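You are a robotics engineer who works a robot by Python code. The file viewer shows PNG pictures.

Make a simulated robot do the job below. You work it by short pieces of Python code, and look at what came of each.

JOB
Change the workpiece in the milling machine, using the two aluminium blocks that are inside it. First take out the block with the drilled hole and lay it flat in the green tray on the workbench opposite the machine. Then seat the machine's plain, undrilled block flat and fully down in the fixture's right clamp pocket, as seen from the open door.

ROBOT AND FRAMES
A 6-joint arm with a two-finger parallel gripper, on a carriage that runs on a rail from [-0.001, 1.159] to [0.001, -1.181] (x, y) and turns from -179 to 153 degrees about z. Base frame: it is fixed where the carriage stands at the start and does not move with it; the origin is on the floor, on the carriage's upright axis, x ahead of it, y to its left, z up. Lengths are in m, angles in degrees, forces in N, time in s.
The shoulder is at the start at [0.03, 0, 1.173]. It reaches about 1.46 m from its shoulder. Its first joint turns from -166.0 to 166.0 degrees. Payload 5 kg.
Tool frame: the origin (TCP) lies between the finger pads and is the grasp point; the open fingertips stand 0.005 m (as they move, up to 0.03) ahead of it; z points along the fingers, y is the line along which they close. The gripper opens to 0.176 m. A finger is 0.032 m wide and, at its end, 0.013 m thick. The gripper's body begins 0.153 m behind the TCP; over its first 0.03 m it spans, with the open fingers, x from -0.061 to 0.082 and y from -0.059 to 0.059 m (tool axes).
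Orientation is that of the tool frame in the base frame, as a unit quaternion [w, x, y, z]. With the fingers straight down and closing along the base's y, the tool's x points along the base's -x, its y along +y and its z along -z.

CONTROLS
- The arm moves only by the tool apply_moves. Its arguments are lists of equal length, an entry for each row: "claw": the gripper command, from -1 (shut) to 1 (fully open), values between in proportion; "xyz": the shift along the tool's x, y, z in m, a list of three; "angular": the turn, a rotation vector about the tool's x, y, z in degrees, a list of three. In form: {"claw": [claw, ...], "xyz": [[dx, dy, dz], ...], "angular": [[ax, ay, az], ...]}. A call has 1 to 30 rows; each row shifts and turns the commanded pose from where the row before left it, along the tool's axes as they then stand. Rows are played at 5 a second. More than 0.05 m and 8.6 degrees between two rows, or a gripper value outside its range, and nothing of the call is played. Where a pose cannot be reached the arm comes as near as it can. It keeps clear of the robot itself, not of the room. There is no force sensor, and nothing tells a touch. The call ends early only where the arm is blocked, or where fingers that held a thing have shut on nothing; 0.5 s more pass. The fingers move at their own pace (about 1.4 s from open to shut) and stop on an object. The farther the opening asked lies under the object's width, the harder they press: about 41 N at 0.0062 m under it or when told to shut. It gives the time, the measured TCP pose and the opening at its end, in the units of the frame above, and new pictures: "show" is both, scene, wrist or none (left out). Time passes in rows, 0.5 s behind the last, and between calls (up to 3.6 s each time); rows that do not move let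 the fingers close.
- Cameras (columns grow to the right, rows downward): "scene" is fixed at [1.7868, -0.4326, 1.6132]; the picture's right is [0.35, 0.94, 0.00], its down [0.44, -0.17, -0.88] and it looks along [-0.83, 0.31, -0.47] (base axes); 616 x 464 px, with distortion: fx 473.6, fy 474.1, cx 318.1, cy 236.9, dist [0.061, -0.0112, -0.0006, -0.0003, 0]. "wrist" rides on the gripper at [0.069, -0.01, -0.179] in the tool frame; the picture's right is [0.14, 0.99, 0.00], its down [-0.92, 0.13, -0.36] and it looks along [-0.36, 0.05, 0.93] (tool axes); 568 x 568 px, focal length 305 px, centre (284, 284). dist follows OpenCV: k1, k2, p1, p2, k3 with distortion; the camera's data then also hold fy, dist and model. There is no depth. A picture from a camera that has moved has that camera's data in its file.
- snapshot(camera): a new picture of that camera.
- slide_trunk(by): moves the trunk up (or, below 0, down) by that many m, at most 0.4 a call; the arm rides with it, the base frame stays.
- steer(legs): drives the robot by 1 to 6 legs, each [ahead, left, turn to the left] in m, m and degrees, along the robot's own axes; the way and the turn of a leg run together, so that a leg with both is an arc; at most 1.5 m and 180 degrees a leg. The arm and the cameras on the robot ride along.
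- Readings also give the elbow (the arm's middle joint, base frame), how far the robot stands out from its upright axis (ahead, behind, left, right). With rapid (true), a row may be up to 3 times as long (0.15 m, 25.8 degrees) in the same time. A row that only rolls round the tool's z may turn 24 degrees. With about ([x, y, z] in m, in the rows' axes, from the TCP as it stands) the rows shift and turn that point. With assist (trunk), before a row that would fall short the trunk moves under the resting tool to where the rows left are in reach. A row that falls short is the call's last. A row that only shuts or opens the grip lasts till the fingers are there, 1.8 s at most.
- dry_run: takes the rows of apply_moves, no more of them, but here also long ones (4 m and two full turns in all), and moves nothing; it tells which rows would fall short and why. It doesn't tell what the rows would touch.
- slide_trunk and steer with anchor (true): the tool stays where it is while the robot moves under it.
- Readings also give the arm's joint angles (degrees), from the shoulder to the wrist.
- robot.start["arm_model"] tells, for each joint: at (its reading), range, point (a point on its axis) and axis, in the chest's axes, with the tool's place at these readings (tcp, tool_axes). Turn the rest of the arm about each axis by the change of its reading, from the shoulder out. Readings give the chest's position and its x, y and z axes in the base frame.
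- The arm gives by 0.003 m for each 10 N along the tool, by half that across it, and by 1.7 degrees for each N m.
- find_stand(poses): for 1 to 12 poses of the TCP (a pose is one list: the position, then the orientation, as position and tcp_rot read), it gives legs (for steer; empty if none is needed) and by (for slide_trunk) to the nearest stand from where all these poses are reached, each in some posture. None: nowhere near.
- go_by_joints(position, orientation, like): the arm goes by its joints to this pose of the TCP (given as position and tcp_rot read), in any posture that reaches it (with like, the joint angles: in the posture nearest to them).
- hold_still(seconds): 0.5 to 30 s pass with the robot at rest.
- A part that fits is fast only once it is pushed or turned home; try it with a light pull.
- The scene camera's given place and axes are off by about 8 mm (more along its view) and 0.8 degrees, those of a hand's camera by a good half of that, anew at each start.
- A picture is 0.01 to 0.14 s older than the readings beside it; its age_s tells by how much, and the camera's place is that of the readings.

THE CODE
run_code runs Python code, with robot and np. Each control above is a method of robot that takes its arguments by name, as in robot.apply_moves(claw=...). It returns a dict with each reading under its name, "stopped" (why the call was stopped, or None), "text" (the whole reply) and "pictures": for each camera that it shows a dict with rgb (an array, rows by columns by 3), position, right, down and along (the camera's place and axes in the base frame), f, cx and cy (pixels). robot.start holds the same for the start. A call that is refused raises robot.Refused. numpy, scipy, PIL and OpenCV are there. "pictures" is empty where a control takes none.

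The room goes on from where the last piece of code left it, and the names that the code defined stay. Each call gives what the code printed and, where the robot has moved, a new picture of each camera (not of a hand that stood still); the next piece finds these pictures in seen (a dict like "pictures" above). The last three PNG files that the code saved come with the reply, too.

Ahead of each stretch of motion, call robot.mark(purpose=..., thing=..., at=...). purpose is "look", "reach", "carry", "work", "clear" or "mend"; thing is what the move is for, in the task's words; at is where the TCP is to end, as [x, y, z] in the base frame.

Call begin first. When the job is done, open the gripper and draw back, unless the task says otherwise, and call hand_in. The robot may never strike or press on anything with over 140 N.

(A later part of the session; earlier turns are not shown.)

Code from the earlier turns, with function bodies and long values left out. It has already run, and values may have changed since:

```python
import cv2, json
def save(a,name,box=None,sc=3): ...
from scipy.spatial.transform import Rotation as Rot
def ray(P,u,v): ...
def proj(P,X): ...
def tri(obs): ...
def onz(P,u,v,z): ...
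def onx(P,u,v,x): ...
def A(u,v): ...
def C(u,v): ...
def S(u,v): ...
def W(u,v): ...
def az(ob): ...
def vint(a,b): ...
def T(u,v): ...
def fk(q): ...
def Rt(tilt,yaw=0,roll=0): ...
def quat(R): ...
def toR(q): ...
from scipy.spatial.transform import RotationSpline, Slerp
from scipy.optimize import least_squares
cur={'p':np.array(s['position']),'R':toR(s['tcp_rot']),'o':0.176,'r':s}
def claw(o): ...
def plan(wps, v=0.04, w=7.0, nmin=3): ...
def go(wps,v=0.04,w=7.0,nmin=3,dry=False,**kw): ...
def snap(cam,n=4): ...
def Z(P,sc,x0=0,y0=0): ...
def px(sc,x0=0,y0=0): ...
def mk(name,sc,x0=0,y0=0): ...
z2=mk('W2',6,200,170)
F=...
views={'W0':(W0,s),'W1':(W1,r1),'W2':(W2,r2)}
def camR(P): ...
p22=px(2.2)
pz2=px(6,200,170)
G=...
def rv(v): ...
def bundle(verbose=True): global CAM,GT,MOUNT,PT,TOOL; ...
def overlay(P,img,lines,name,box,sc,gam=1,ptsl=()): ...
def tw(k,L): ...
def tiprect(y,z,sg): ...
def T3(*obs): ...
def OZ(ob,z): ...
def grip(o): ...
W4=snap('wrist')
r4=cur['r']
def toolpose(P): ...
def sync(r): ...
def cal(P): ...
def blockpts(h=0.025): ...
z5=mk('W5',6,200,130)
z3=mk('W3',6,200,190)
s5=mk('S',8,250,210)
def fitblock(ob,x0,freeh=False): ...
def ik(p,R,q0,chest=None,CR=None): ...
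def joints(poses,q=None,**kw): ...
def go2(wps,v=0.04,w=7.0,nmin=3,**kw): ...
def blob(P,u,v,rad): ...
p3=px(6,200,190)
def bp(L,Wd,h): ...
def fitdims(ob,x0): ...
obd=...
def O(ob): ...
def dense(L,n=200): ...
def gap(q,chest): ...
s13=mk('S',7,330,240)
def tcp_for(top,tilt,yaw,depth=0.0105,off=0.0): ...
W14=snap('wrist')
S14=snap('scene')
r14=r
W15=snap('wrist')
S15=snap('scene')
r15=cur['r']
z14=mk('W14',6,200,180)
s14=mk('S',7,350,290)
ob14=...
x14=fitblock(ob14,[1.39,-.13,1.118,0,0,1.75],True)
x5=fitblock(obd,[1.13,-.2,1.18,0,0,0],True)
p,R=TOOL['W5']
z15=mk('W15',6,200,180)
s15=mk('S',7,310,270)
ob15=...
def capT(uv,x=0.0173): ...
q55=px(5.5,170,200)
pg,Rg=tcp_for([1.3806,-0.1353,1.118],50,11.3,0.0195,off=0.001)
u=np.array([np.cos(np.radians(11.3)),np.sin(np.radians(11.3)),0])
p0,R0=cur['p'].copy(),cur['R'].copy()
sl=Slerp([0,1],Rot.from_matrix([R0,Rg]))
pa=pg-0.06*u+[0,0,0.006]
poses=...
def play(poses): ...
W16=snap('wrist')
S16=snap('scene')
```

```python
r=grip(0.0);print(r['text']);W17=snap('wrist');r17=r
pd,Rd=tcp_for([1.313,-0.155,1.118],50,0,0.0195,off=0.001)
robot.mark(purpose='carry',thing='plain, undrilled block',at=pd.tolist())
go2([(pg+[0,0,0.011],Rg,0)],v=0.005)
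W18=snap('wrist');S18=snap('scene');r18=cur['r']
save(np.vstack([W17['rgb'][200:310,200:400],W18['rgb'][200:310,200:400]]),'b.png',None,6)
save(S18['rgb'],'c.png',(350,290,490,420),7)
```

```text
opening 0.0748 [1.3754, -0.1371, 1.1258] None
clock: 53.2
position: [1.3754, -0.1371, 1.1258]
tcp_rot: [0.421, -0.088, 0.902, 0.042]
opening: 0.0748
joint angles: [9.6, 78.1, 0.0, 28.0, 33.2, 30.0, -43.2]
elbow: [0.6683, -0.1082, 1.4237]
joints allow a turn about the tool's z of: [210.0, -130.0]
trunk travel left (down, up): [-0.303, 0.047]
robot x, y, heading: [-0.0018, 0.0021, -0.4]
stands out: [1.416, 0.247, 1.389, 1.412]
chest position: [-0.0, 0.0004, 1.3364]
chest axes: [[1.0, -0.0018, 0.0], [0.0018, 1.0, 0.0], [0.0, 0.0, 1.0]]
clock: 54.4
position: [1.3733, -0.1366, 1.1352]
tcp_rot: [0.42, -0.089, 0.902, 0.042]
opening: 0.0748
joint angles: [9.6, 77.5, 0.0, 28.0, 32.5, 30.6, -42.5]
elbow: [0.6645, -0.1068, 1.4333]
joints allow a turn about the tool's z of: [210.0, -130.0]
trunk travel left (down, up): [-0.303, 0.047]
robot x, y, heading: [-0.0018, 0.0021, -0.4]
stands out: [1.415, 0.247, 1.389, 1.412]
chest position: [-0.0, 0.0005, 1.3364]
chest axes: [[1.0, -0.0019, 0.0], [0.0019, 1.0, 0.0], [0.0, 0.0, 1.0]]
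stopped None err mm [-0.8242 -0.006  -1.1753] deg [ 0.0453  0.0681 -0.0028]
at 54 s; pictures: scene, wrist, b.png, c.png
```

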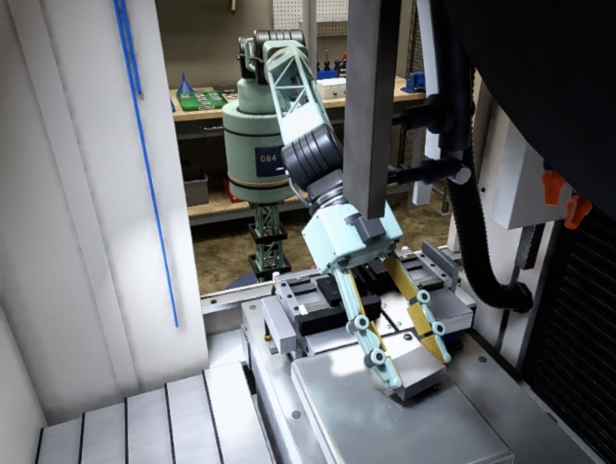

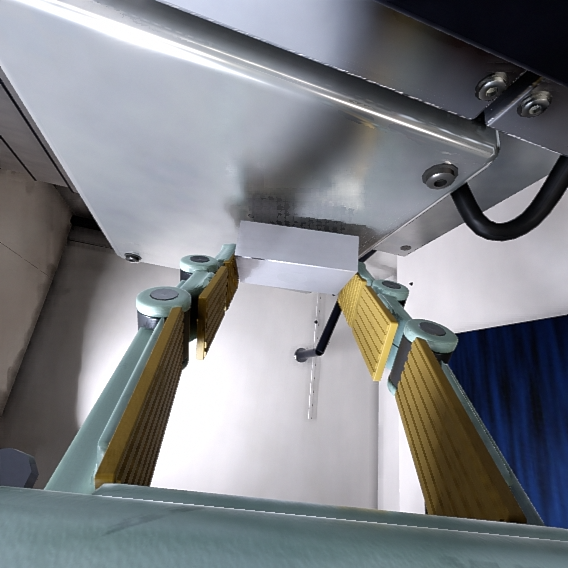

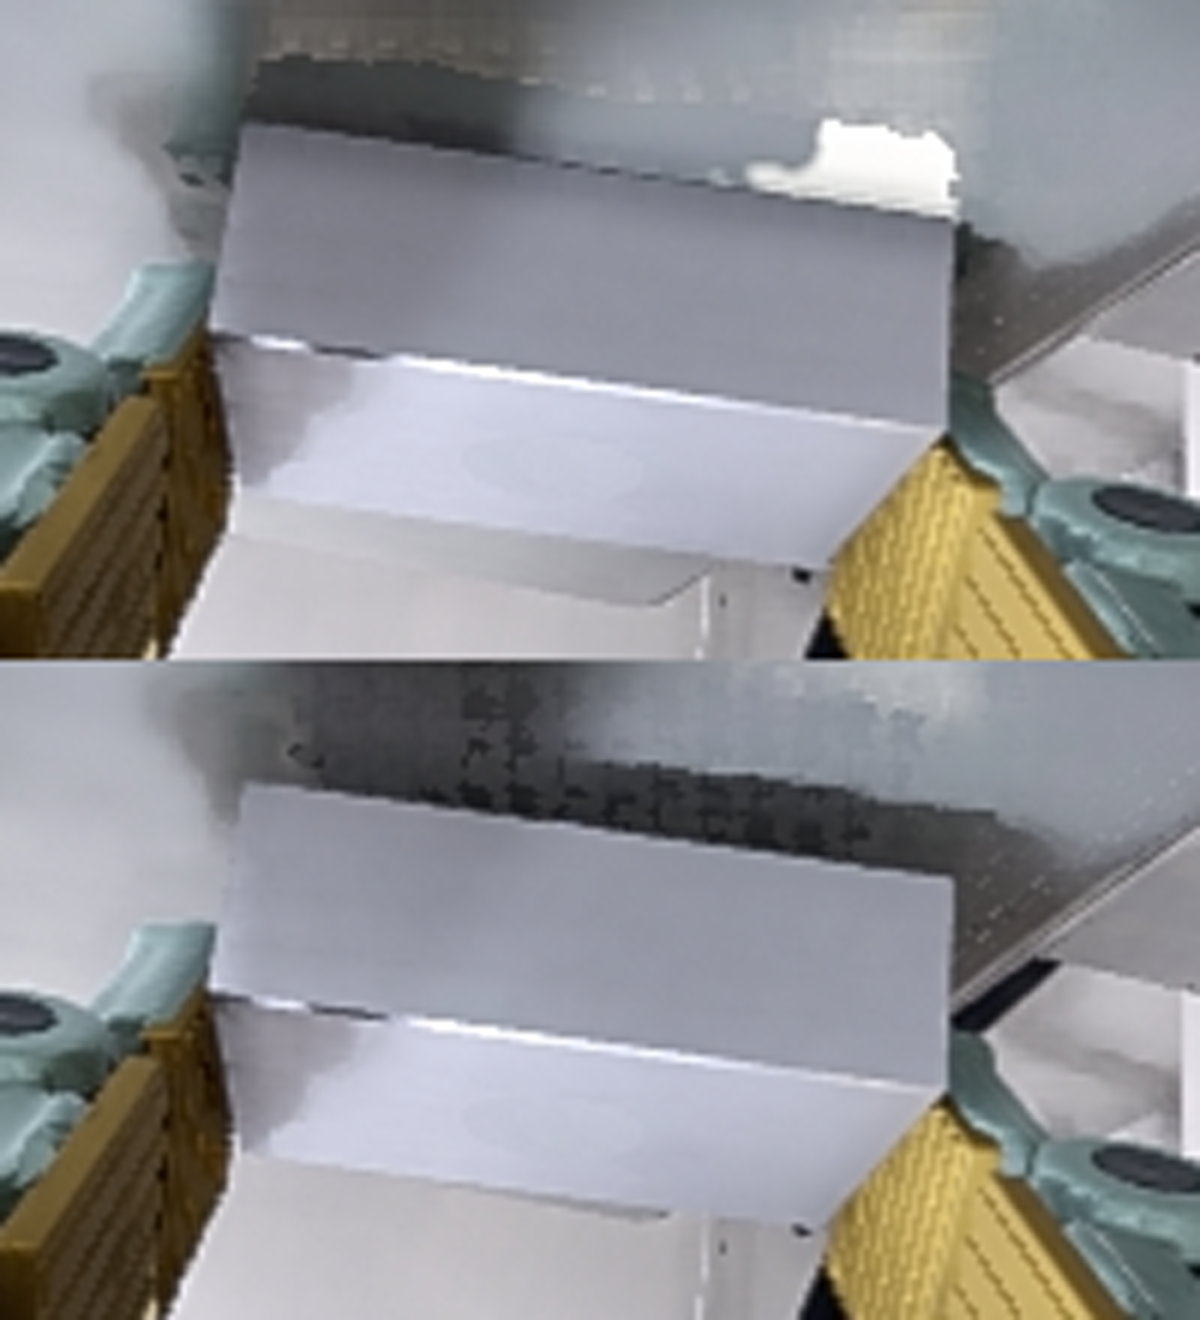

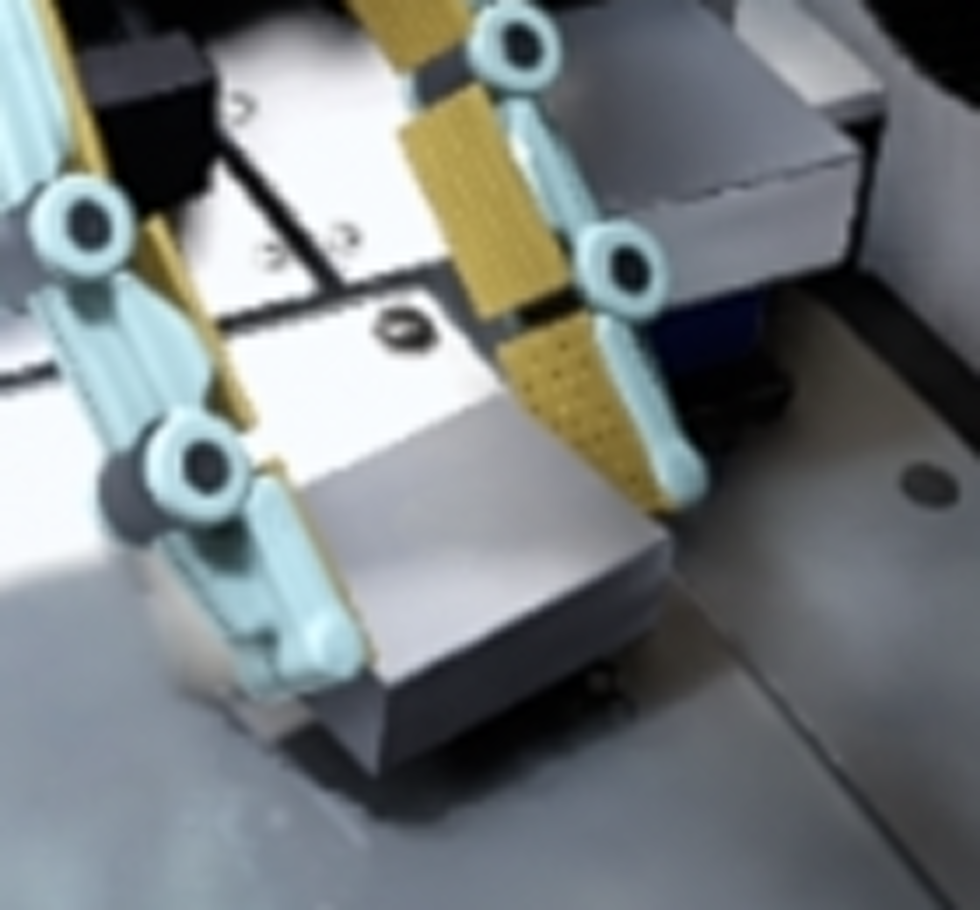

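```python
pd,Rd=tcp_for([1.311,-0.152,1.118],50,0,0.0195,off=0.001)
robot.mark(purpose='carry',thing='plain, undrilled block',at=pd.tolist())
r=go2([(pd+[0.003,0.001,0.009],Rt(50,0.3),0),(pd,Rd,0)],v=0.012)
W19=snap('wrist');r19=r
if r['stopped'] is None and r['opening']>0.07:
    ps,Rs_=tcp_for([1.311,-0.152,1.118],32,0,0.014,off=-0.005)
    robot.mark(purpose='reach',thing='plain, undrilled block',at=ps.tolist())
    grip(0.088)
    go2([(ps,Rs_,0.088)],w=4.5)
W20=snap('wrist');S20=snap('scene');r20=cur['r']
save((255*(W20['rgb']/255)**1.5).astype(np.uint8),'b.png',(200,180,400,330),6)
save((255*(S20['rgb']/255)**1.5).astype(np.uint8),'c.png',(320,280,430,390),9)
```

```text
clock: 56.4
position: [1.3042, -0.152, 1.1253]
tcp_rot: [0.422, 0.001, 0.907, 0.001]
opening: 0.0748
joint angles: [8.4, 66.0, 0.0, 57.1, 42.1, 9.7, -47.0]
elbow: [0.6338, -0.0899, 1.5563]
joints allow a turn about the tool's z of: [220.0, -130.0]
trunk travel left (down, up): [-0.303, 0.047]
robot x, y, heading: [-0.0018, 0.0021, -0.4]
stands out: [1.337, 0.247, 1.389, 1.412]
chest position: [0.0001, 0.0004, 1.3364]
chest axes: [[1.0, -0.0018, -0.0001], [0.0018, 1.0, 0.0], [0.0001, 0.0, 1.0]]
stopped None err mm [-0.1961  0.     -0.0753] deg [ 0.1522  0.0977 -0.0554]
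opening 0.0881 [1.3029, -0.1527, 1.1233] None
clock: 58.6
position: [1.3048, -0.1531, 1.1326]
tcp_rot: [0.275, 0.001, 0.962, 0.0]
opening: 0.0881
joint angles: [7.8, 75.4, 0.0, 25.1, 5.5, 47.9, -10.3]
elbow: [0.6637, -0.0896, 1.455]
joints allow a turn about the tool's z of: [180.0, -160.0]
trunk travel left (down, up): [-0.303, 0.047]
robot x, y, heading: [-0.0018, 0.0021, -0.4]
stands out: [1.335, 0.247, 1.389, 1.412]
chest position: [-0.0002, 0.0005, 1.3364]
chest axes: [[1.0, -0.0019, 0.0001], [0.0019, 1.0, 0.0], [-0.0001, 0.0, 1.0]]
stopped None err mm [-2.2732 -1.1     0.6904] deg [ 0.0316  0.0935 -0.1101]
at 59 s; pictures: scene, wrist, b.png, c.png
```

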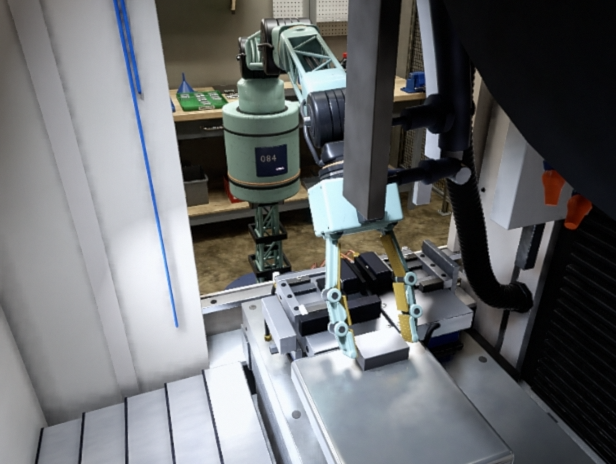

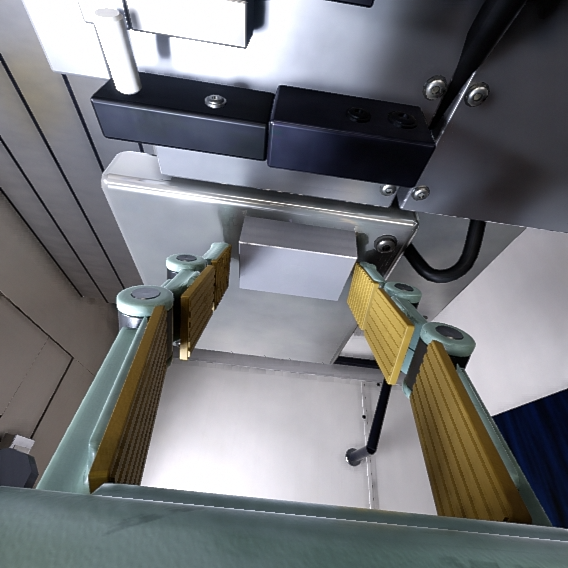

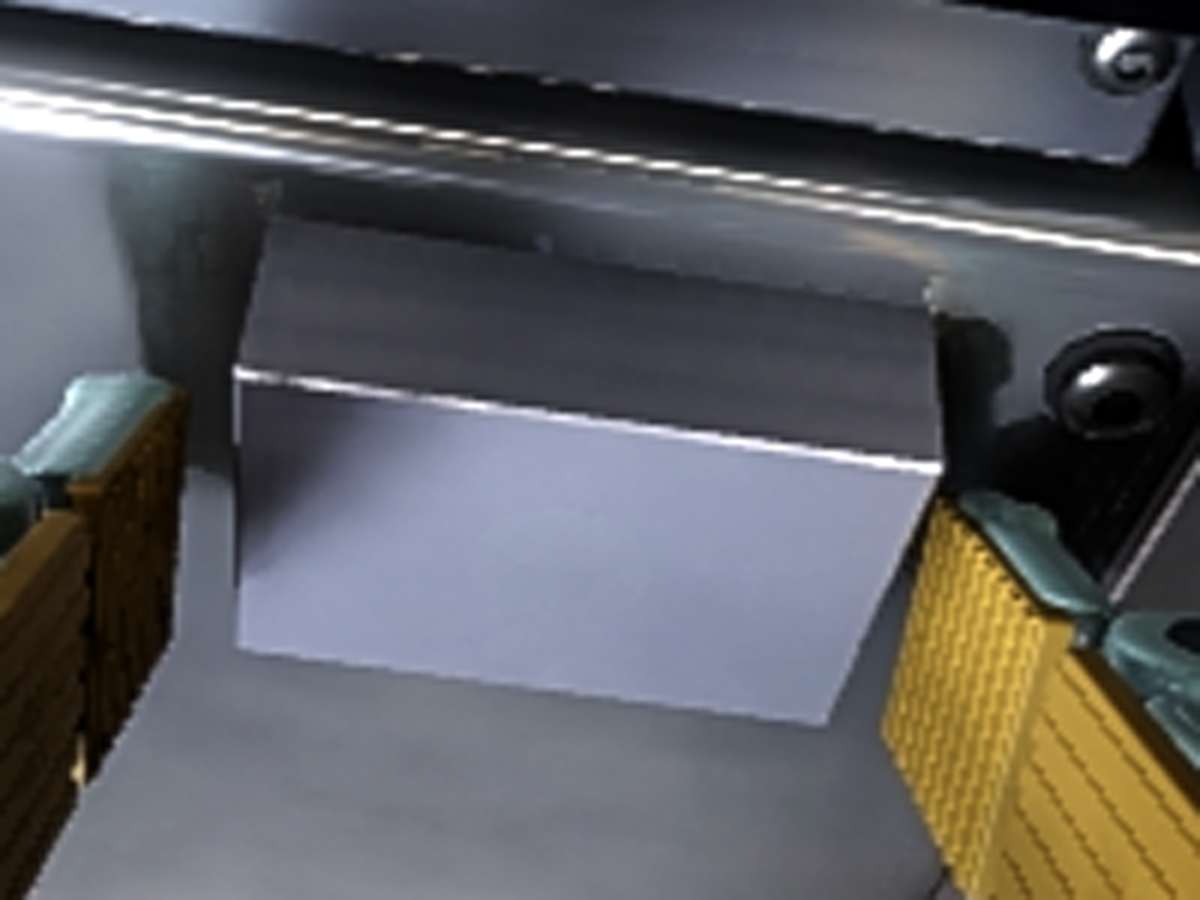

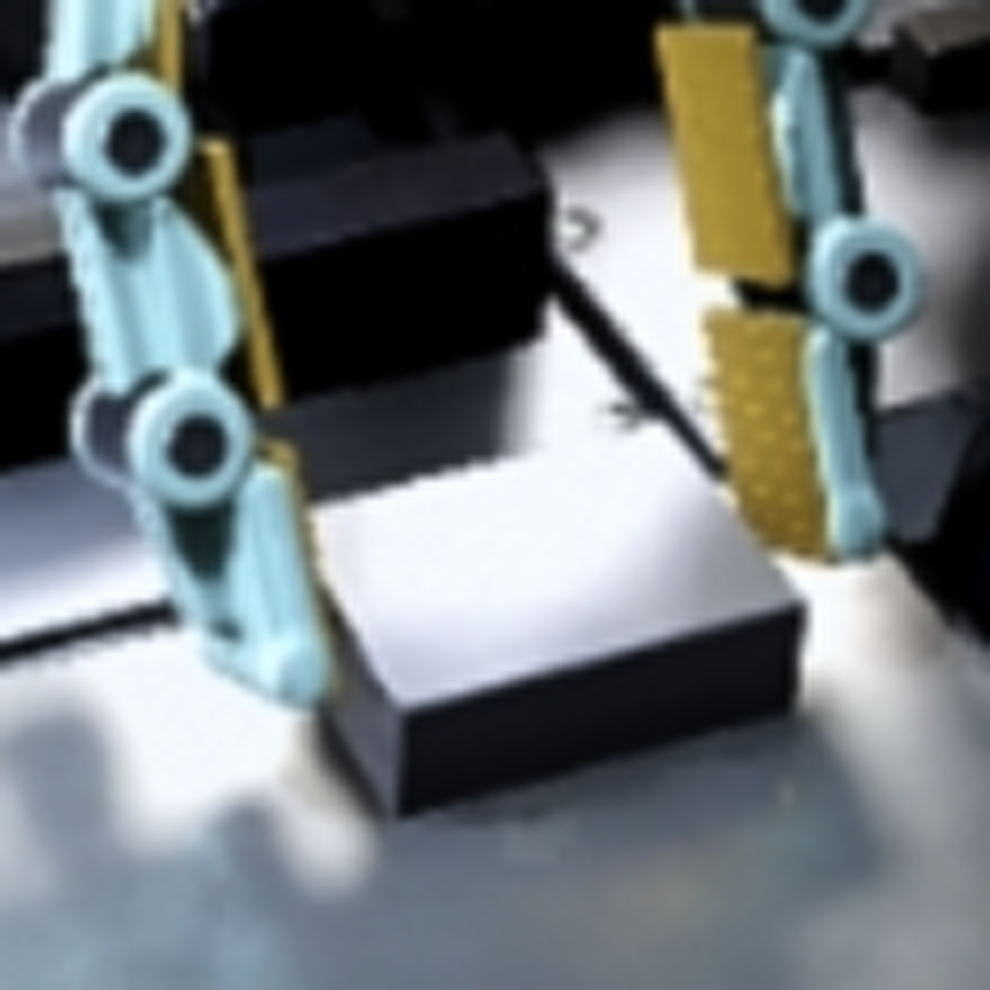

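```python
views['W20']=(W20,r20)
z20=mk('W20',6,200,180);s20=mk('S',9,320,280);p20=px(6,200,180);ps20=px(9,320,280)
F['q3']=[o for o in F['q3'] if o[0]!='W2']
F['cb'].append(z20(1113,388));F['pb1'].append(z20(1129,55))
F['r0']=[z20(237,649),s20(399,712)];F['r1']=[z20(235,369),s20(303,511)];F['r2']=[z20(943,468),s20(668,420)];F['r3']=[z20(826,725),s20(805,596)]
G['cap2_88']=[('W','W20',1,-1,185.5,257.7),('W','W20',1,1,403,286.5),('S','W20',-1,-1)+ps20(198,443),('S','W20',-1,1)+ps20(872,283)]
G['tip_88']=[('W','W20',1,1)+p20(937,496),('W','W20',-1,1)+p20(882,730),('W','W20',1,-1)+p20(190,391),('W','W20',-1,-1)+p20(174,645),('S','W20',-1,1)+ps20(826,562),('S','W20',-1,-1)+ps20(340,690)]
bundle(False);print(PT['hole'],GT['tip_88'],GT['tip_72'],GT['tip_95'])
ob20={0:F['r0'],1:F['r1'],2:F['r2'],3:F['r3'],5:[z20(272,212)],6:[z20(930,306)],4:[s20(395,818)],7:[s20(793,702)]}
x20=fitdims(ob20,[1.31,-.15,1.118,1.57])
p,R=TOOL['W20'];print(p,p+R@(GT['tip_72']*[1,0,1])-x20[:3],cur['p'])
```

```text
rms px 0.401374698559758 [('c1', 'W0', array([0.6, 1.2])), ('c2', 'S', array([-0.8,  0.2])), ('c3', 'W1', array([-0.7, -0.7])), ('c4', 'W1', array([-0.1, -0.9])), ('j2', 'W0', array([ 0.8, -0.5])), ('r1', 'S', array([-2.8,  0.1])), ('cap1_72', 'W', array([-0.3,  0.7])), ('tip_88', 'W', array([-0.6, -0.9])), ('tip_88', 'S', array([ 1. , -0.3]))]
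scene [ 0.0167 -0.0036 -0.0021] [-0.2078 -0.7259 -0.0267] wrist [ 0.0037 -0.0044 -0.0037] [ 0.264  -0.4177 -0.0197]
W0 [ 0.0002  0.0002 -0.    ] [-0.0516  0.0175  0.0505]
W1 [-0.0003 -0.0005  0.0001] [-0.0186  0.0125  0.0088]
W2 [-0.0001 -0.0004  0.0001] [-0.0065 -0.0212 -0.031 ]
W3 [0.0011 0.0003 0.0007] [ 0.0274 -0.0034  0.0019]
W5 [-0.0008  0.0011 -0.0001] [ 0.0636 -0.0741  0.0307]
W13 [ 0.0002 -0.0002 -0.0001] [ 0.0141 -0.0059 -0.0489]
W20 [-0.0003 -0.0003 -0.0006] [-0.0147  0.0105 -0.026 ]
[ 1.1365 -0.2056  1.1224] [0.0157 0.0443 0.0242] [0.0158 0.0366 0.0255] [0.0158 0.0475 0.0238]
[ 1.312  -0.1515  1.1174] 89.85260362792845 [0.0748 0.0496 0.0245] 0.6198585086299175
[ 1.3066 -0.1525  1.1326] [-0.0053 -0.001  -0.0147] [ 1.3071 -0.152   1.1319]
at 59 s; pictures: none, as the robot has not moved
```

```python
r=grip(0.0);W21=snap('wrist');r21=r
pk,Rk=tcp_for([1.1375,-0.2045,1.1224],32,-90,0.0125,off=-0.006);print(pk)
robot.mark(purpose='carry',thing='plain, undrilled block',at=pk.tolist())
go2([(ps+[0,0,0.012],Rs_,0)],v=0.005)
W22=snap('wrist');S22=snap('scene');r22=cur['r']
save(np.vstack([W21['rgb'][200:310,200:400],W22['rgb'][200:310,200:400]]),'b.png',None,6)
wp=[(ps+[-0.022,-0.003,0.045],Rt(32,-8),0),([1.225,-0.18,1.183],Rt(32,-48),0),([1.155,-0.197,1.18],Rt(32,-82),0),(pk+[0,0,0.022],Rk,0)]
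_=joints(go(wp,v=0.02,w=6,dry=True))
```

```text
opening 0.0749 [1.305, -0.1527, 1.1322] None
[ 1.1375 -0.1996  1.1378]
clock: 60.8
position: [1.3059, -0.1505, 1.1446]
tcp_rot: [0.275, 0.001, 0.961, 0.0]
opening: 0.0749
joint angles: [7.7, 75.2, 0.0, 24.2, 5.3, 49.0, -10.1]
elbow: [0.6636, -0.0878, 1.4596]
joints allow a turn about the tool's z of: [180.0, -160.0]
trunk travel left (down, up): [-0.303, 0.047]
robot x, y, heading: [-0.0018, 0.002, -0.4]
stands out: [1.336, 0.247, 1.389, 1.412]
chest position: [-0.0, 0.0005, 1.3364]
chest axes: [[1.0, -0.0019, 0.0], [0.0019, 1.0, 0.0], [0.0, 0.0, 1.0]]
stopped None err mm [-1.1732  1.5     0.6904] deg [ 0.0316  0.062  -0.1102]
17 rows every row is in reach
[ 1.304 -0.152  1.15 ] [ 8. 74.  0. 27.  5. 48. -9.] 0.0
[ 1.296 -0.153  1.165] [ 7. 71.  0. 31.  2. 46. -5.] 0.0
[ 1.284 -0.155  1.177] [ 7. 68.  0. 36. -1. 44.  2.] 0.0
[ 1.274 -0.158  1.179] [ 6. 67.  0. 39. -7. 42. 12.] 0.0
[ 1.265 -0.162  1.18 ] [  5.  66.   0.  41. -12.  42.  23.] 0.0
[ 1.256 -0.166  1.182] [  4.  66.   0.  42. -17.  44.  32.] 0.0
[ 1.247 -0.17   1.182] [  4.  66.   0.  42. -21.  46.  41.] 0.0
[ 1.238 -0.175  1.183] [  3.  66.   0.  41. -25.  49.  49.] 0.0
[ 1.228 -0.179  1.183] [  3.  66.   0.  40. -27.  52.  56.] 0.0
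[ 1.217 -0.183  1.183] [  2.  67.   0.  39. -29.  56.  63.] 0.0
[ 1.204 -0.186  1.183] [  2.  68.   0.  37. -31.  60.  69.] 0.0
[ 1.191 -0.189  1.182] [  1.  68.   0.  36. -32.  64.  75.] 0.0
[ 1.178 -0.192  1.182] [  1.  69.   0.  34. -32.  69.  80.] 0.0
[ 1.164 -0.195  1.181] [  1.  70.   0.  31. -33.  73.  85.] 0.0
[ 1.151 -0.198  1.178] [  1.  72.   0.  28. -33.  78.  89.] 0.0
[ 1.141 -0.199  1.165] [  1.  73.   0.  26. -32.  80.  93.] 0.0
[ 1.138 -0.2    1.16 ] [  1.  74.   0.  26. -32.  81.  94.] 0.0
at 61 s; pictures: scene, wrist, b.png
```

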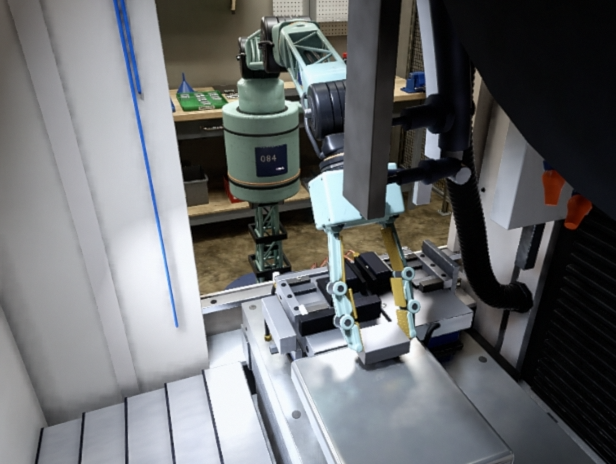

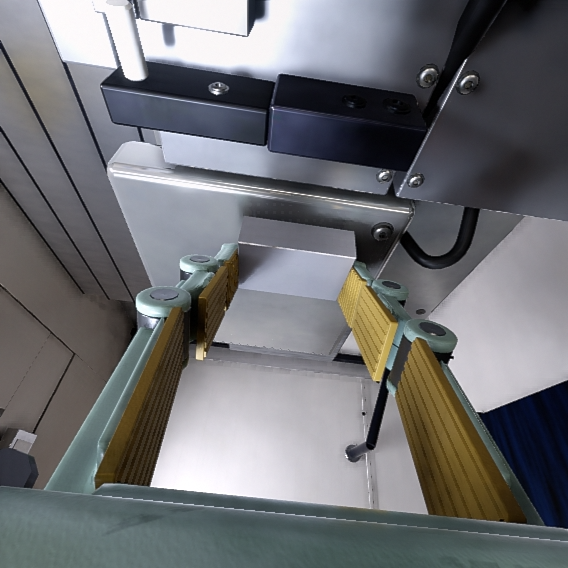

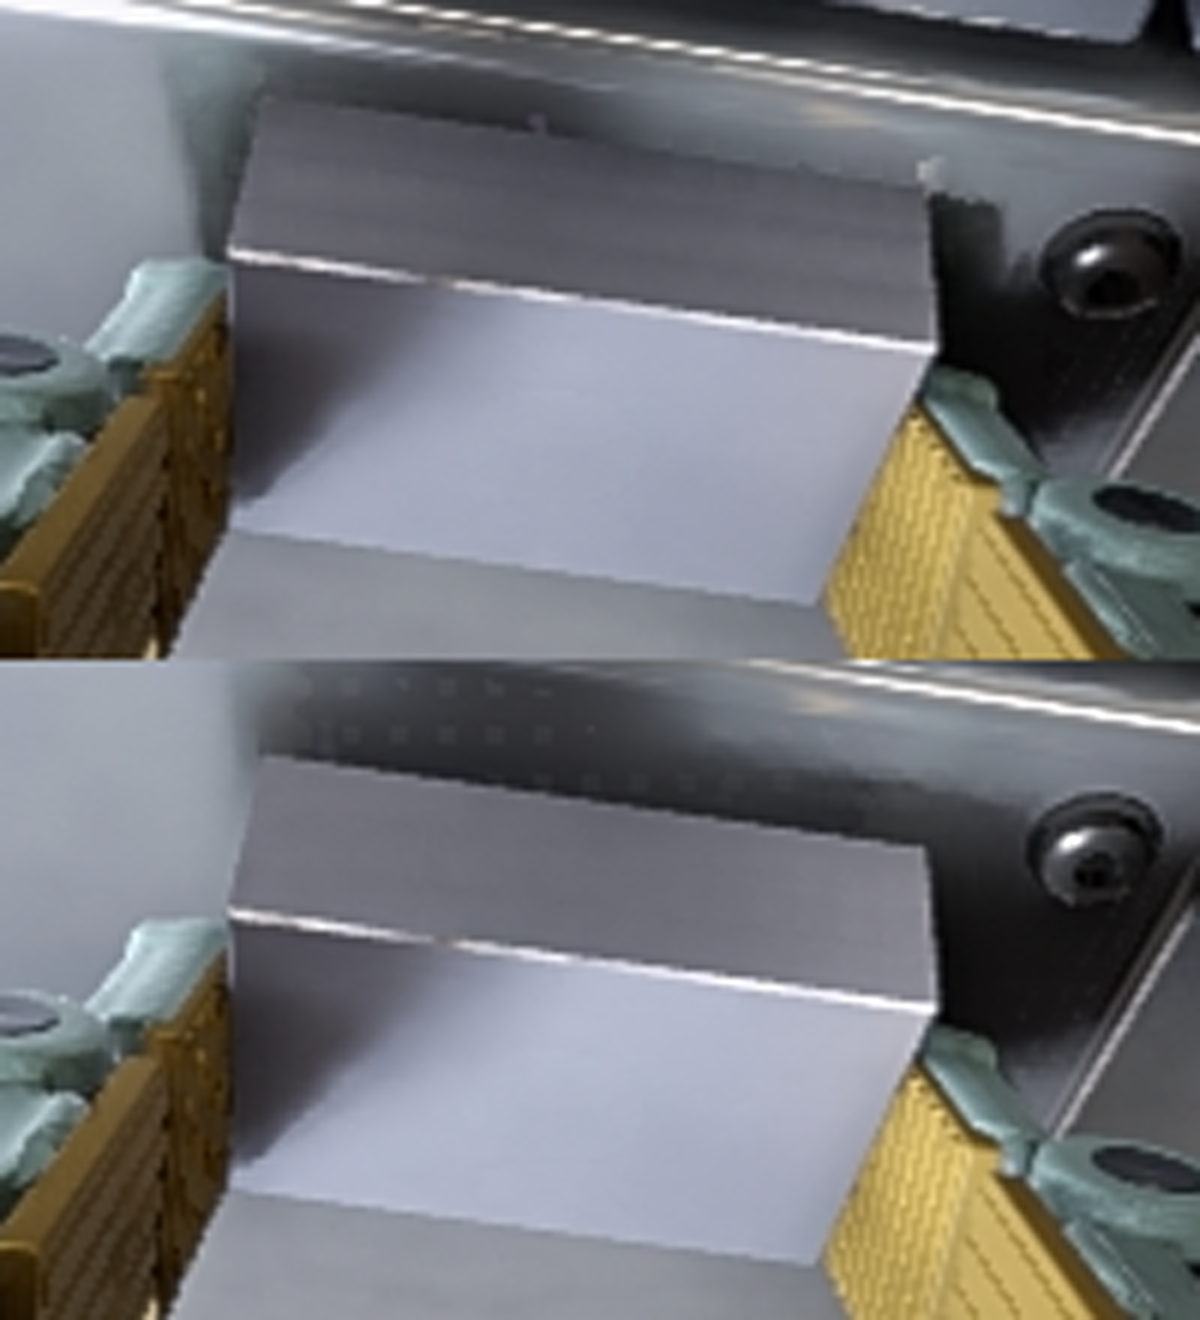

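```python
go2(wp,v=0.02,w=6)
W23=snap('wrist');S23=snap('scene',6);r23=cur['r']
save((255*(W23['rgb']/255)**.7).astype(np.uint8),'a.png',None,2.2)
save((255*(W23['rgb']/255)**.7).astype(np.uint8),'b.png',(180,130,420,330),5.5)
save((255*(S23['rgb']/255)**.7).astype(np.uint8),'c.png',(260,235,360,330),12)
```

```text
clock: 64.7
position: [1.1359, -0.1992, 1.1591]
tcp_rot: [0.194, 0.681, 0.679, -0.196]
opening: 0.0749
joint angles: [1.0, 73.6, 0.0, 26.1, -32.4, 81.4, 94.3]
elbow: [0.666, -0.0127, 1.4765]
joints allow a turn about the tool's z of: [70.0, -260.0]
trunk travel left (down, up): [-0.303, 0.047]
robot x, y, heading: [-0.0018, 0.002, -0.4]
stands out: [1.203, 0.247, 1.389, 1.412]
chest position: [-0.0, 0.0004, 1.3364]
chest axes: [[1.0, -0.0019, 0.0], [0.0019, 1.0, 0.0], [0.0, 0.0, 1.0]]
stopped None err mm [-1.6     0.3732 -0.7096] deg [-0.002   0.1111 -0.2004]
at 65 s; pictures: scene, wrist, a.png, b.png, c.png
```

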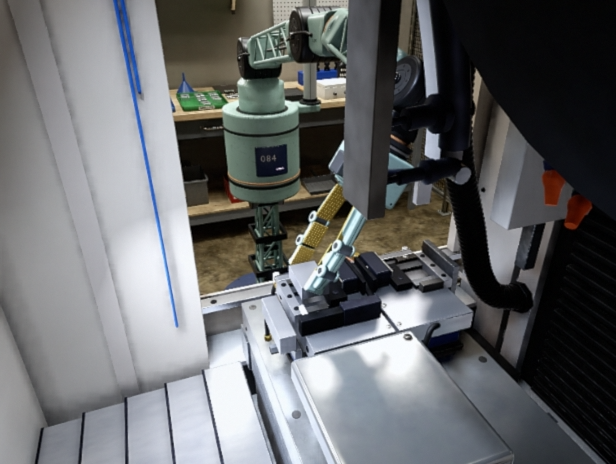

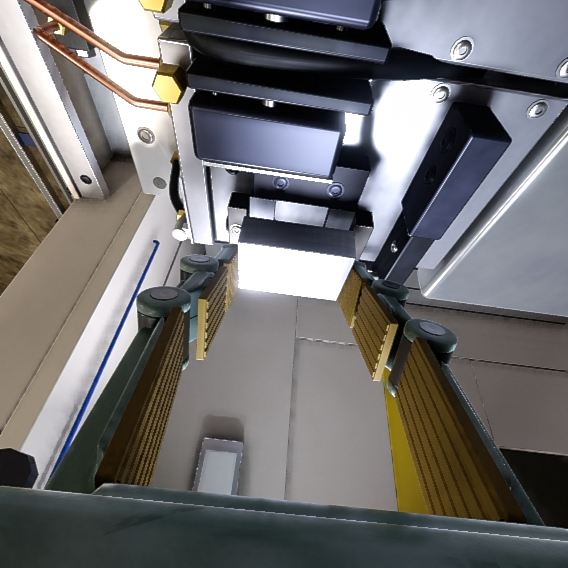

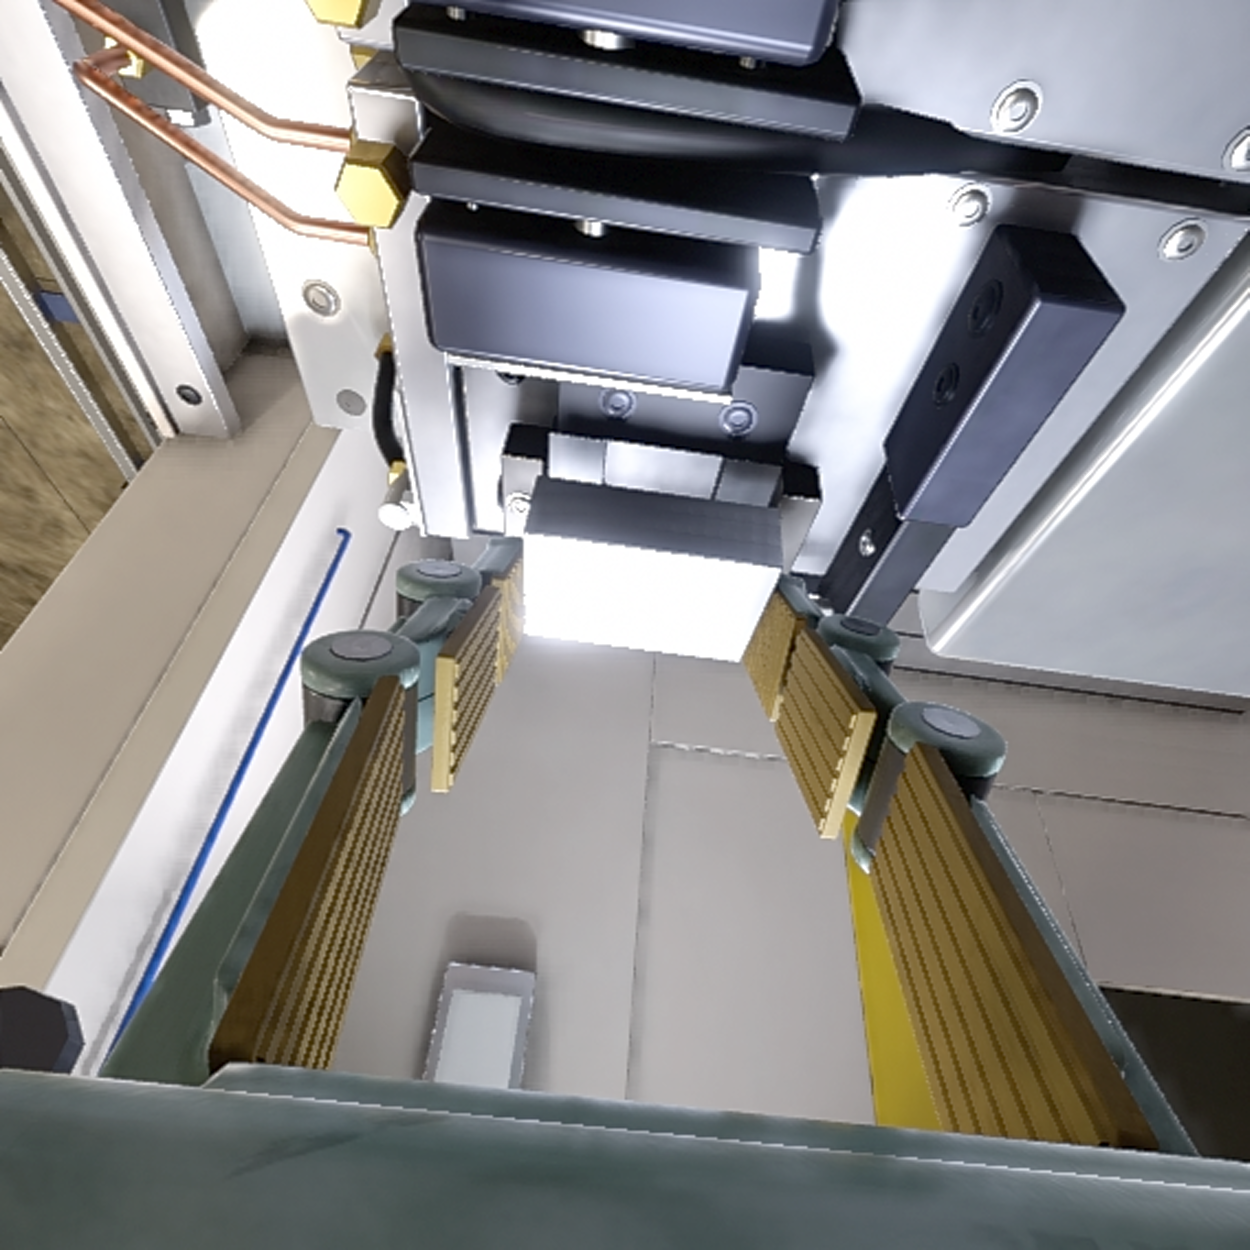

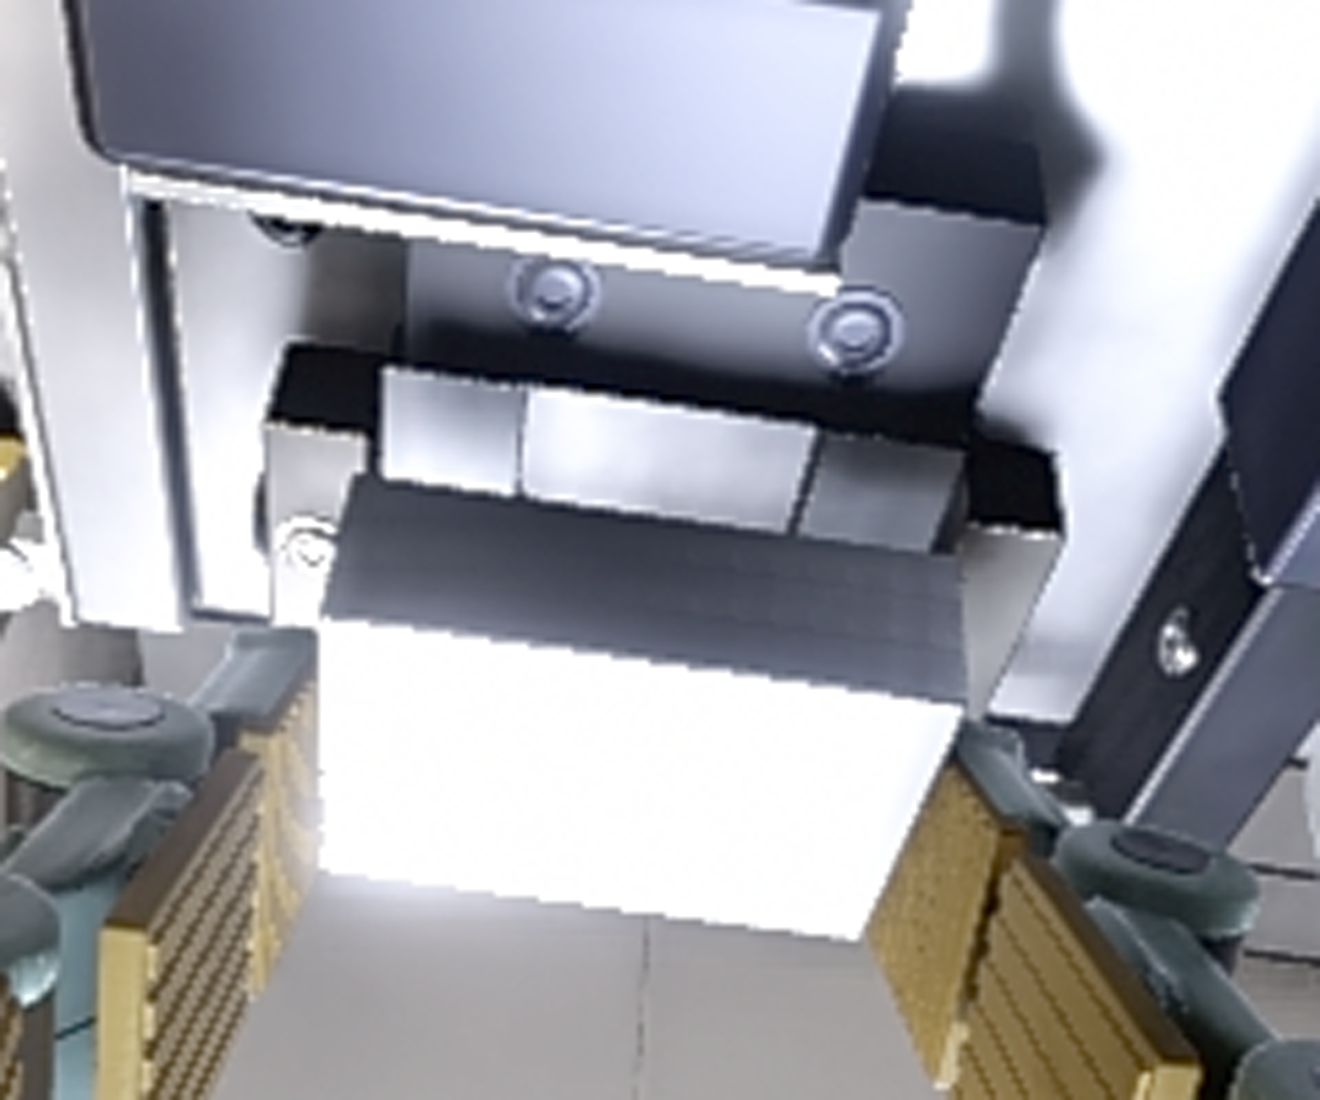

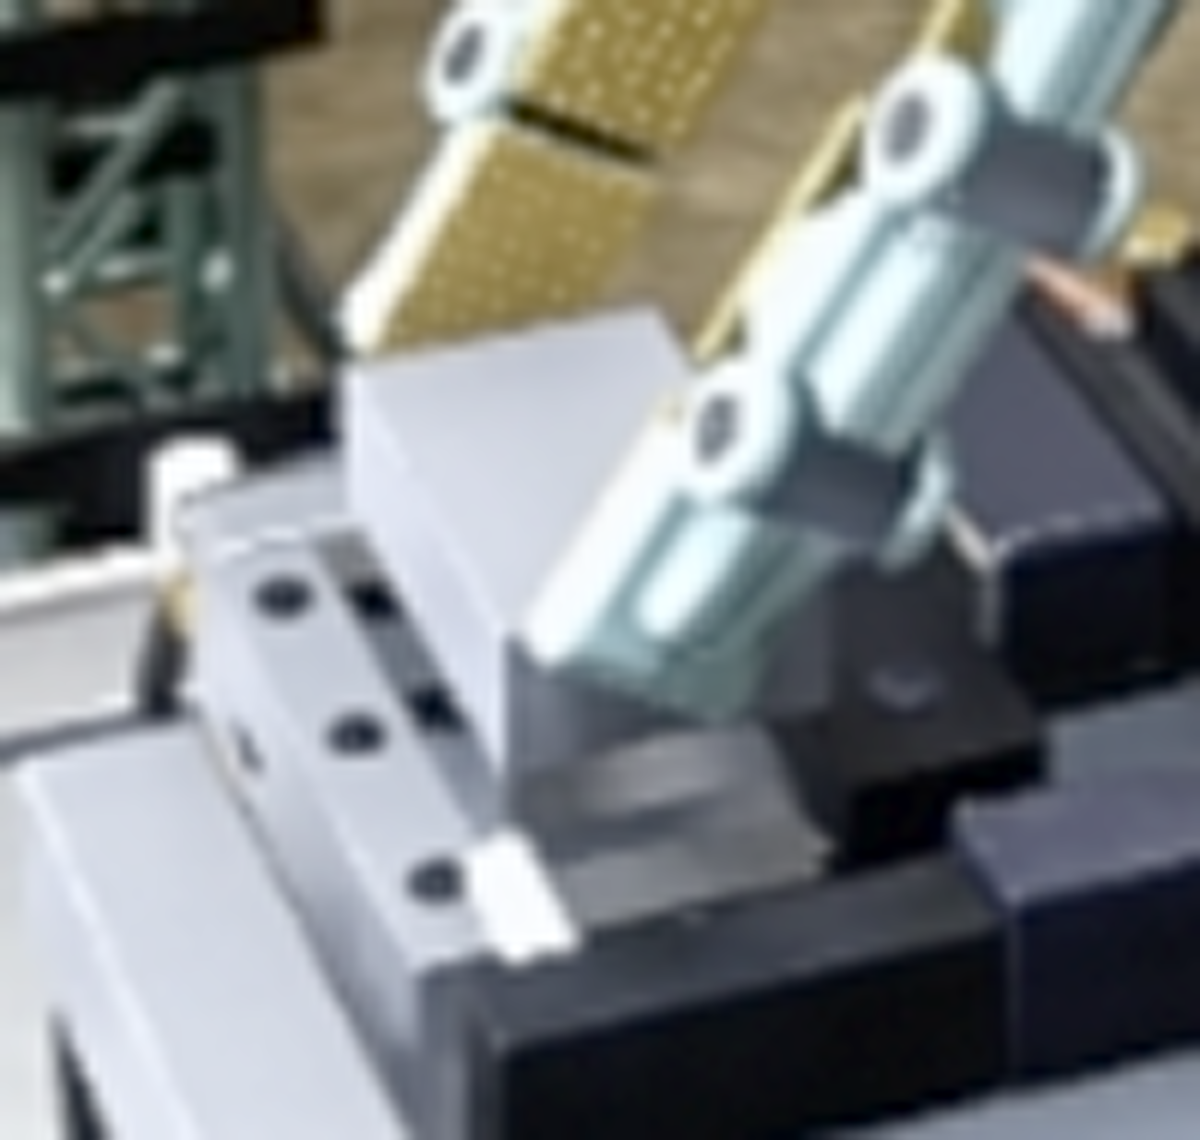

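```python
views['W23']=(W23,r23);views['W15']=(W15,r15)
z23=mk('W23',5.5,180,130);f23=mk('W23',2.2);s23=mk('S',12,260,235);p23=px(5.5,180,130);ps23=px(12,260,235);f15=mk('W15',2.5);f20=mk('W20',1)
F['r1']=F['r1'][:1];F.pop('r1')
F['j1'].append(z23(555,292));F['j2']+=[z23(856,331),z5(897,466)];F['pb1'].append(f23(1182,240));F['t1'].append(f23(351,402));F['t2'].append(f23(321,298));F['s1'].append(f23(189,395))
F['sb']=[z2(538,104),z3(607,104),z5(646,60),z23(312,544)]
F['pb3']=[f23(970,204),f15(1191,240),f20(435.5,88.5)];F['pb4']=[f23(1017,106),f15(1321,261),f20(477,93.5),s13(376,457)]
F['cb'].append(f15(995,586))
F['stopN']=[z2(667,147),z3(791,163),z5(812,122),z23(366,432)]
F['stopN2']=[z2(684,85),z3(830,78),z5(838,24),z23(264,420)]
F['stopF']=[z23(964,522),f15(591,58)];F['stopF2']=[z23(1063,533),f15(598,177),f20(246,47.5)]
F['bb']=[z23(1180,640),f15(517,312),f20(215.5,101.5)]
F['u1']=[z23(321,615),s23(648,305)];F['u0']=[z23(322,870),s23(340,368)]
G['cap2_75']=[('W','W23',1,-1)+p23(109,708),('W','W23',1,1)+p23(1164,850),('S','W23',-1,-1)+ps23(463,56),('S','W23',-1,1)+ps23(716,428)]
G['cap1_75']=[('W','W23',1,-1)+p22(361,648),('W','W23',1,1)+p22(951,721),('S','W23',-1,1)+ps23(906,127)]
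bundle(False)
for k in ('hole','c1','c2','c3','c4','b1','b2','b3','j1','j2','sb','stopN','stopF','stopF2','u0','u1'): print(k,PT[k])
print(GT['tip_72'])
ob23={1:F['u1'],0:F['u0'],2:[z23(966,704)],3:[z23(858,941),s23(507,634)],5:[z23(355,474)],6:[z23(954,556),s23(830,706)],7:[s23(505,783)],4:[s23(347,508)]}
x23=fitdims(ob23,[1.136,-.204,1.144,0]);x23b=fitblock(ob23,[1.136,-.204,1.144,0,0,0],True)
zt=PT['stopN'][2]
print('jaw edge',[OZ(o,zt) for o in (z23(420,371),z23(940,447),z5(895,172),z5(790,460),z3(901,205))])
print('rail edge',[OZ(o,zt) for o in (z5(415,60),z5(397,400),z3(343,100),z3(335,460),s23(315,545),s23(465,835))])
print('jaw',T3(z2(741,181),z3(901,205),z5(895,172),s5(535,562),z23(404,369)))
print(TOOL['W23'][0],Rot.from_matrix(TOOL['W23'][1]@Rk.T).as_rotvec(degrees=True))
```

```text
rms px 0.35057867215221106 [('c1', 'W0', array([0.6, 1.2])), ('c2', 'S', array([-0.8,  0.2])), ('c3', 'W1', array([-0.7, -0.7])), ('c4', 'W1', array([-0.1, -0.9])), ('j2', 'W0', array([ 0.9, -0.4])), ('stopN', 'W3', array([ 0.8, -0.4])), ('cap2_176', 'W', array([0.3, 0.8])), ('cap2_176', 'W', array([ 0.4, -0.7])), ('tip_88', 'W', array([-0.5, -0.9])), ('tip_88', 'S', array([ 0.8, -0.3]))]
scene [ 0.0178 -0.0043 -0.0022] [-0.2058 -0.7078 -0.0562] wrist [ 0.0038 -0.0045 -0.0036] [ 0.2589 -0.4077 -0.0003]
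W0 [ 0.0002  0.0001 -0.    ] [-0.0602  0.0135  0.0696]
W1 [-0.0003 -0.0005  0.    ] [-0.0361  0.0208  0.0184]
W2 [-0.     -0.0004  0.0001] [-0.0212 -0.0035 -0.038 ]
W3 [0.0012 0.0003 0.0005] [ 0.0129  0.0048 -0.0116]
W5 [-0.0006  0.001  -0.0002] [ 0.0815 -0.0569  0.0092]
W13 [ 0.0001 -0.0003 -0.0003] [-0.0259 -0.0201 -0.0236]
W20 [-0.0003 -0.0005 -0.0009] [-0.0076 -0.013  -0.0253]
W23 [-0.0001 -0.      0.0006] [0.0044 0.0135 0.0991]
W15 [0.0001 0.0004 0.0003] [ 0.062  -0.0267 -0.1649]
hole [ 1.1368 -0.2056  1.1219]
c1 [ 1.1002 -0.2306  1.1215]
c2 [ 1.1005 -0.1804  1.1206]
c3 [ 1.1756 -0.1806  1.1216]
c4 [ 1.1761 -0.2303  1.1213]
b1 [ 1.099  -0.2418  1.1057]
b2 [ 1.1373 -0.2418  1.1056]
b3 [ 1.1755 -0.2419  1.1057]
j1 [ 1.1189 -0.1609  1.106 ]
j2 [ 1.1552 -0.1609  1.1057]
sb [ 1.0899 -0.2077  1.1062]
stopN [ 1.0969 -0.1881  1.1046]
stopF [ 1.1767 -0.1875  1.106 ]
stopF2 [ 1.1903 -0.1876  1.1054]
u0 [ 1.0975 -0.2311  1.1444]
u1 [ 1.0978 -0.1807  1.1445]
[0.0158 0.0367 0.026 ]
[ 1.1351 -0.2059  1.1445] 0.10444153990042582 [0.0748 0.0498 0.0248] 0.3147387745852349
top centre [ 1.1351 -0.206   1.1444] ypr [ 0.1538 -0.0912 -0.0679] h 0.024729867440386476 rms 0.3191283856592206
jaw edge [array([ 1.1035, -0.1767,  1.1046]), array([ 1.1702, -0.1769,  1.1046]), array([ 1.1021, -0.1767,  1.1046]), array([ 1.1592, -0.1754,  1.1046]), array([ 1.102 , -0.176 ,  1.1046])]
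rail edge [array([ 1.0967, -0.2328,  1.1046]), array([ 1.1587, -0.2327,  1.1046]), array([ 1.0979, -0.2329,  1.1046]), array([ 1.1874, -0.2336,  1.1046]), array([ 1.0856, -0.2326,  1.1046]), array([ 1.165 , -0.2341,  1.1046])]
jaw (array([ 1.1024, -0.1765,  1.104 ]), [0.0006, 0.0007, 0.0002, 0.0015, 0.0011])
[ 1.135  -0.1998  1.1602] [-0.0395  0.1209 -0.1082]
at 65 s; pictures: none, as the robot has not moved
```

```python
ph=cur['p']+[0.0018,0.0008,-0.011]
go2([(ph,Rk,0)],v=0.005)
W24=snap('wrist');S24=snap('scene',6);r24=cur['r']
def rect(c,h=0,L=.075,Wd=.05): return [np.array(c)+[sx*L/2,sy*Wd/2,-h] for sx,sy in ((-1,-1),(-1,1),(1,1),(1,-1))]
def track(Pa,Pb,uv,guess,win=9):
    ga=cv2.cvtColor(Pa['rgb'],cv2.COLOR_RGB2GRAY);gb=cv2.cvtColor(Pb['rgb'],cv2.COLOR_RGB2GRAY)
    q,st,e=cv2.calcOpticalFlowPyrLK(ga,gb,np.float32(uv).reshape(-1,1,2),np.float32(guess).reshape(-1,1,2),winSize=(2*win+1,2*win+1),maxLevel=0,flags=cv2.OPTFLOW_USE_INITIAL_FLOW);return q.reshape(-1,2)
def relocate(P,keys=('j2','pb1','pb3','pb4','t1','t2','s1','bb','stopF2')):
    Cc=cal(P);uv=[[o[1:] for o in F[k] if o[0]=='W23'][0] for k in keys];X=np.array([PT[k] for k in keys])
    off=np.array(uv)-proj(CAM['W23'],X)
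    q=track(W23,P,uv,proj(Cc,X))-off
    def mkc(x):
        R=rv(x[3:])@camR(Cc);Q=dict(Cc);Q.update(position=Cc['position']+x[:3],right=R[:,0],down=R[:,1],along=R[:,2]);return Q
    so=least_squares(lambda x:np.r_[(proj(mkc(x),X)-q).ravel()/.3,x[:3]/.001,x[3:]/.003],np.zeros(6),x_scale=.001,loss='soft_l1');print('res',(so.fun[:-6]*.3).round(1),so.x);return mkc(so.x)
def blocknow(Cc): return Cc['position']+camR(Cc)@camR(CAM['W23']).T@(x23[:3]-CAM['W23']['position'])
C24=relocate(W24);b24=blocknow(C24);print('block top',b24)
tg=[1.1369,-0.2052,b24[2]]
overlay(CAM['S'],S24['rgb'],[rect(tg),rect(tg,.025)],'c.png',(260,235,360,330),11,gam=.7)
overlay(C24,W24['rgb'],[rect(tg),rect(tg,.025)],'b.png',(200,160,400,320),6,gam=.7)
```

```text
clock: 65.8
position: [1.1389, -0.1989, 1.1479]
tcp_rot: [0.195, 0.68, 0.679, -0.195]
opening: 0.0749
joint angles: [1.0, 74.4, 0.0, 25.4, -32.5, 81.2, 94.4]
elbow: [0.6678, -0.0132, 1.4659]
joints allow a turn about the tool's z of: [70.0, -260.0]
trunk travel left (down, up): [-0.303, 0.047]
robot x, y, heading: [-0.0018, 0.002, -0.4]
stands out: [1.205, 0.247, 1.389, 1.412]
chest position: [0.0001, 0.0004, 1.3364]
chest axes: [[1.0, -0.0019, -0.0001], [0.0019, 1.0, 0.0], [0.0001, 0.0, 1.0]]
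stopped None err mm [-0.4    -0.1268 -0.9096] deg [-0.0244 -0.0223 -0.0779]
res [-0.1 -0.4  0.3  0.1 -0.   0.2 -0.1  0.   0.3  0.1 -0.2  0.  -0.1 -0.
  0.3  0.  -0.2 -0.2] [-0.0013 -0.0003  0.0004 -0.0008  0.0019 -0.0009]
block top [ 1.1376 -0.2058  1.1336]
at 66 s; pictures: scene, wrist, c.png, b.png
```

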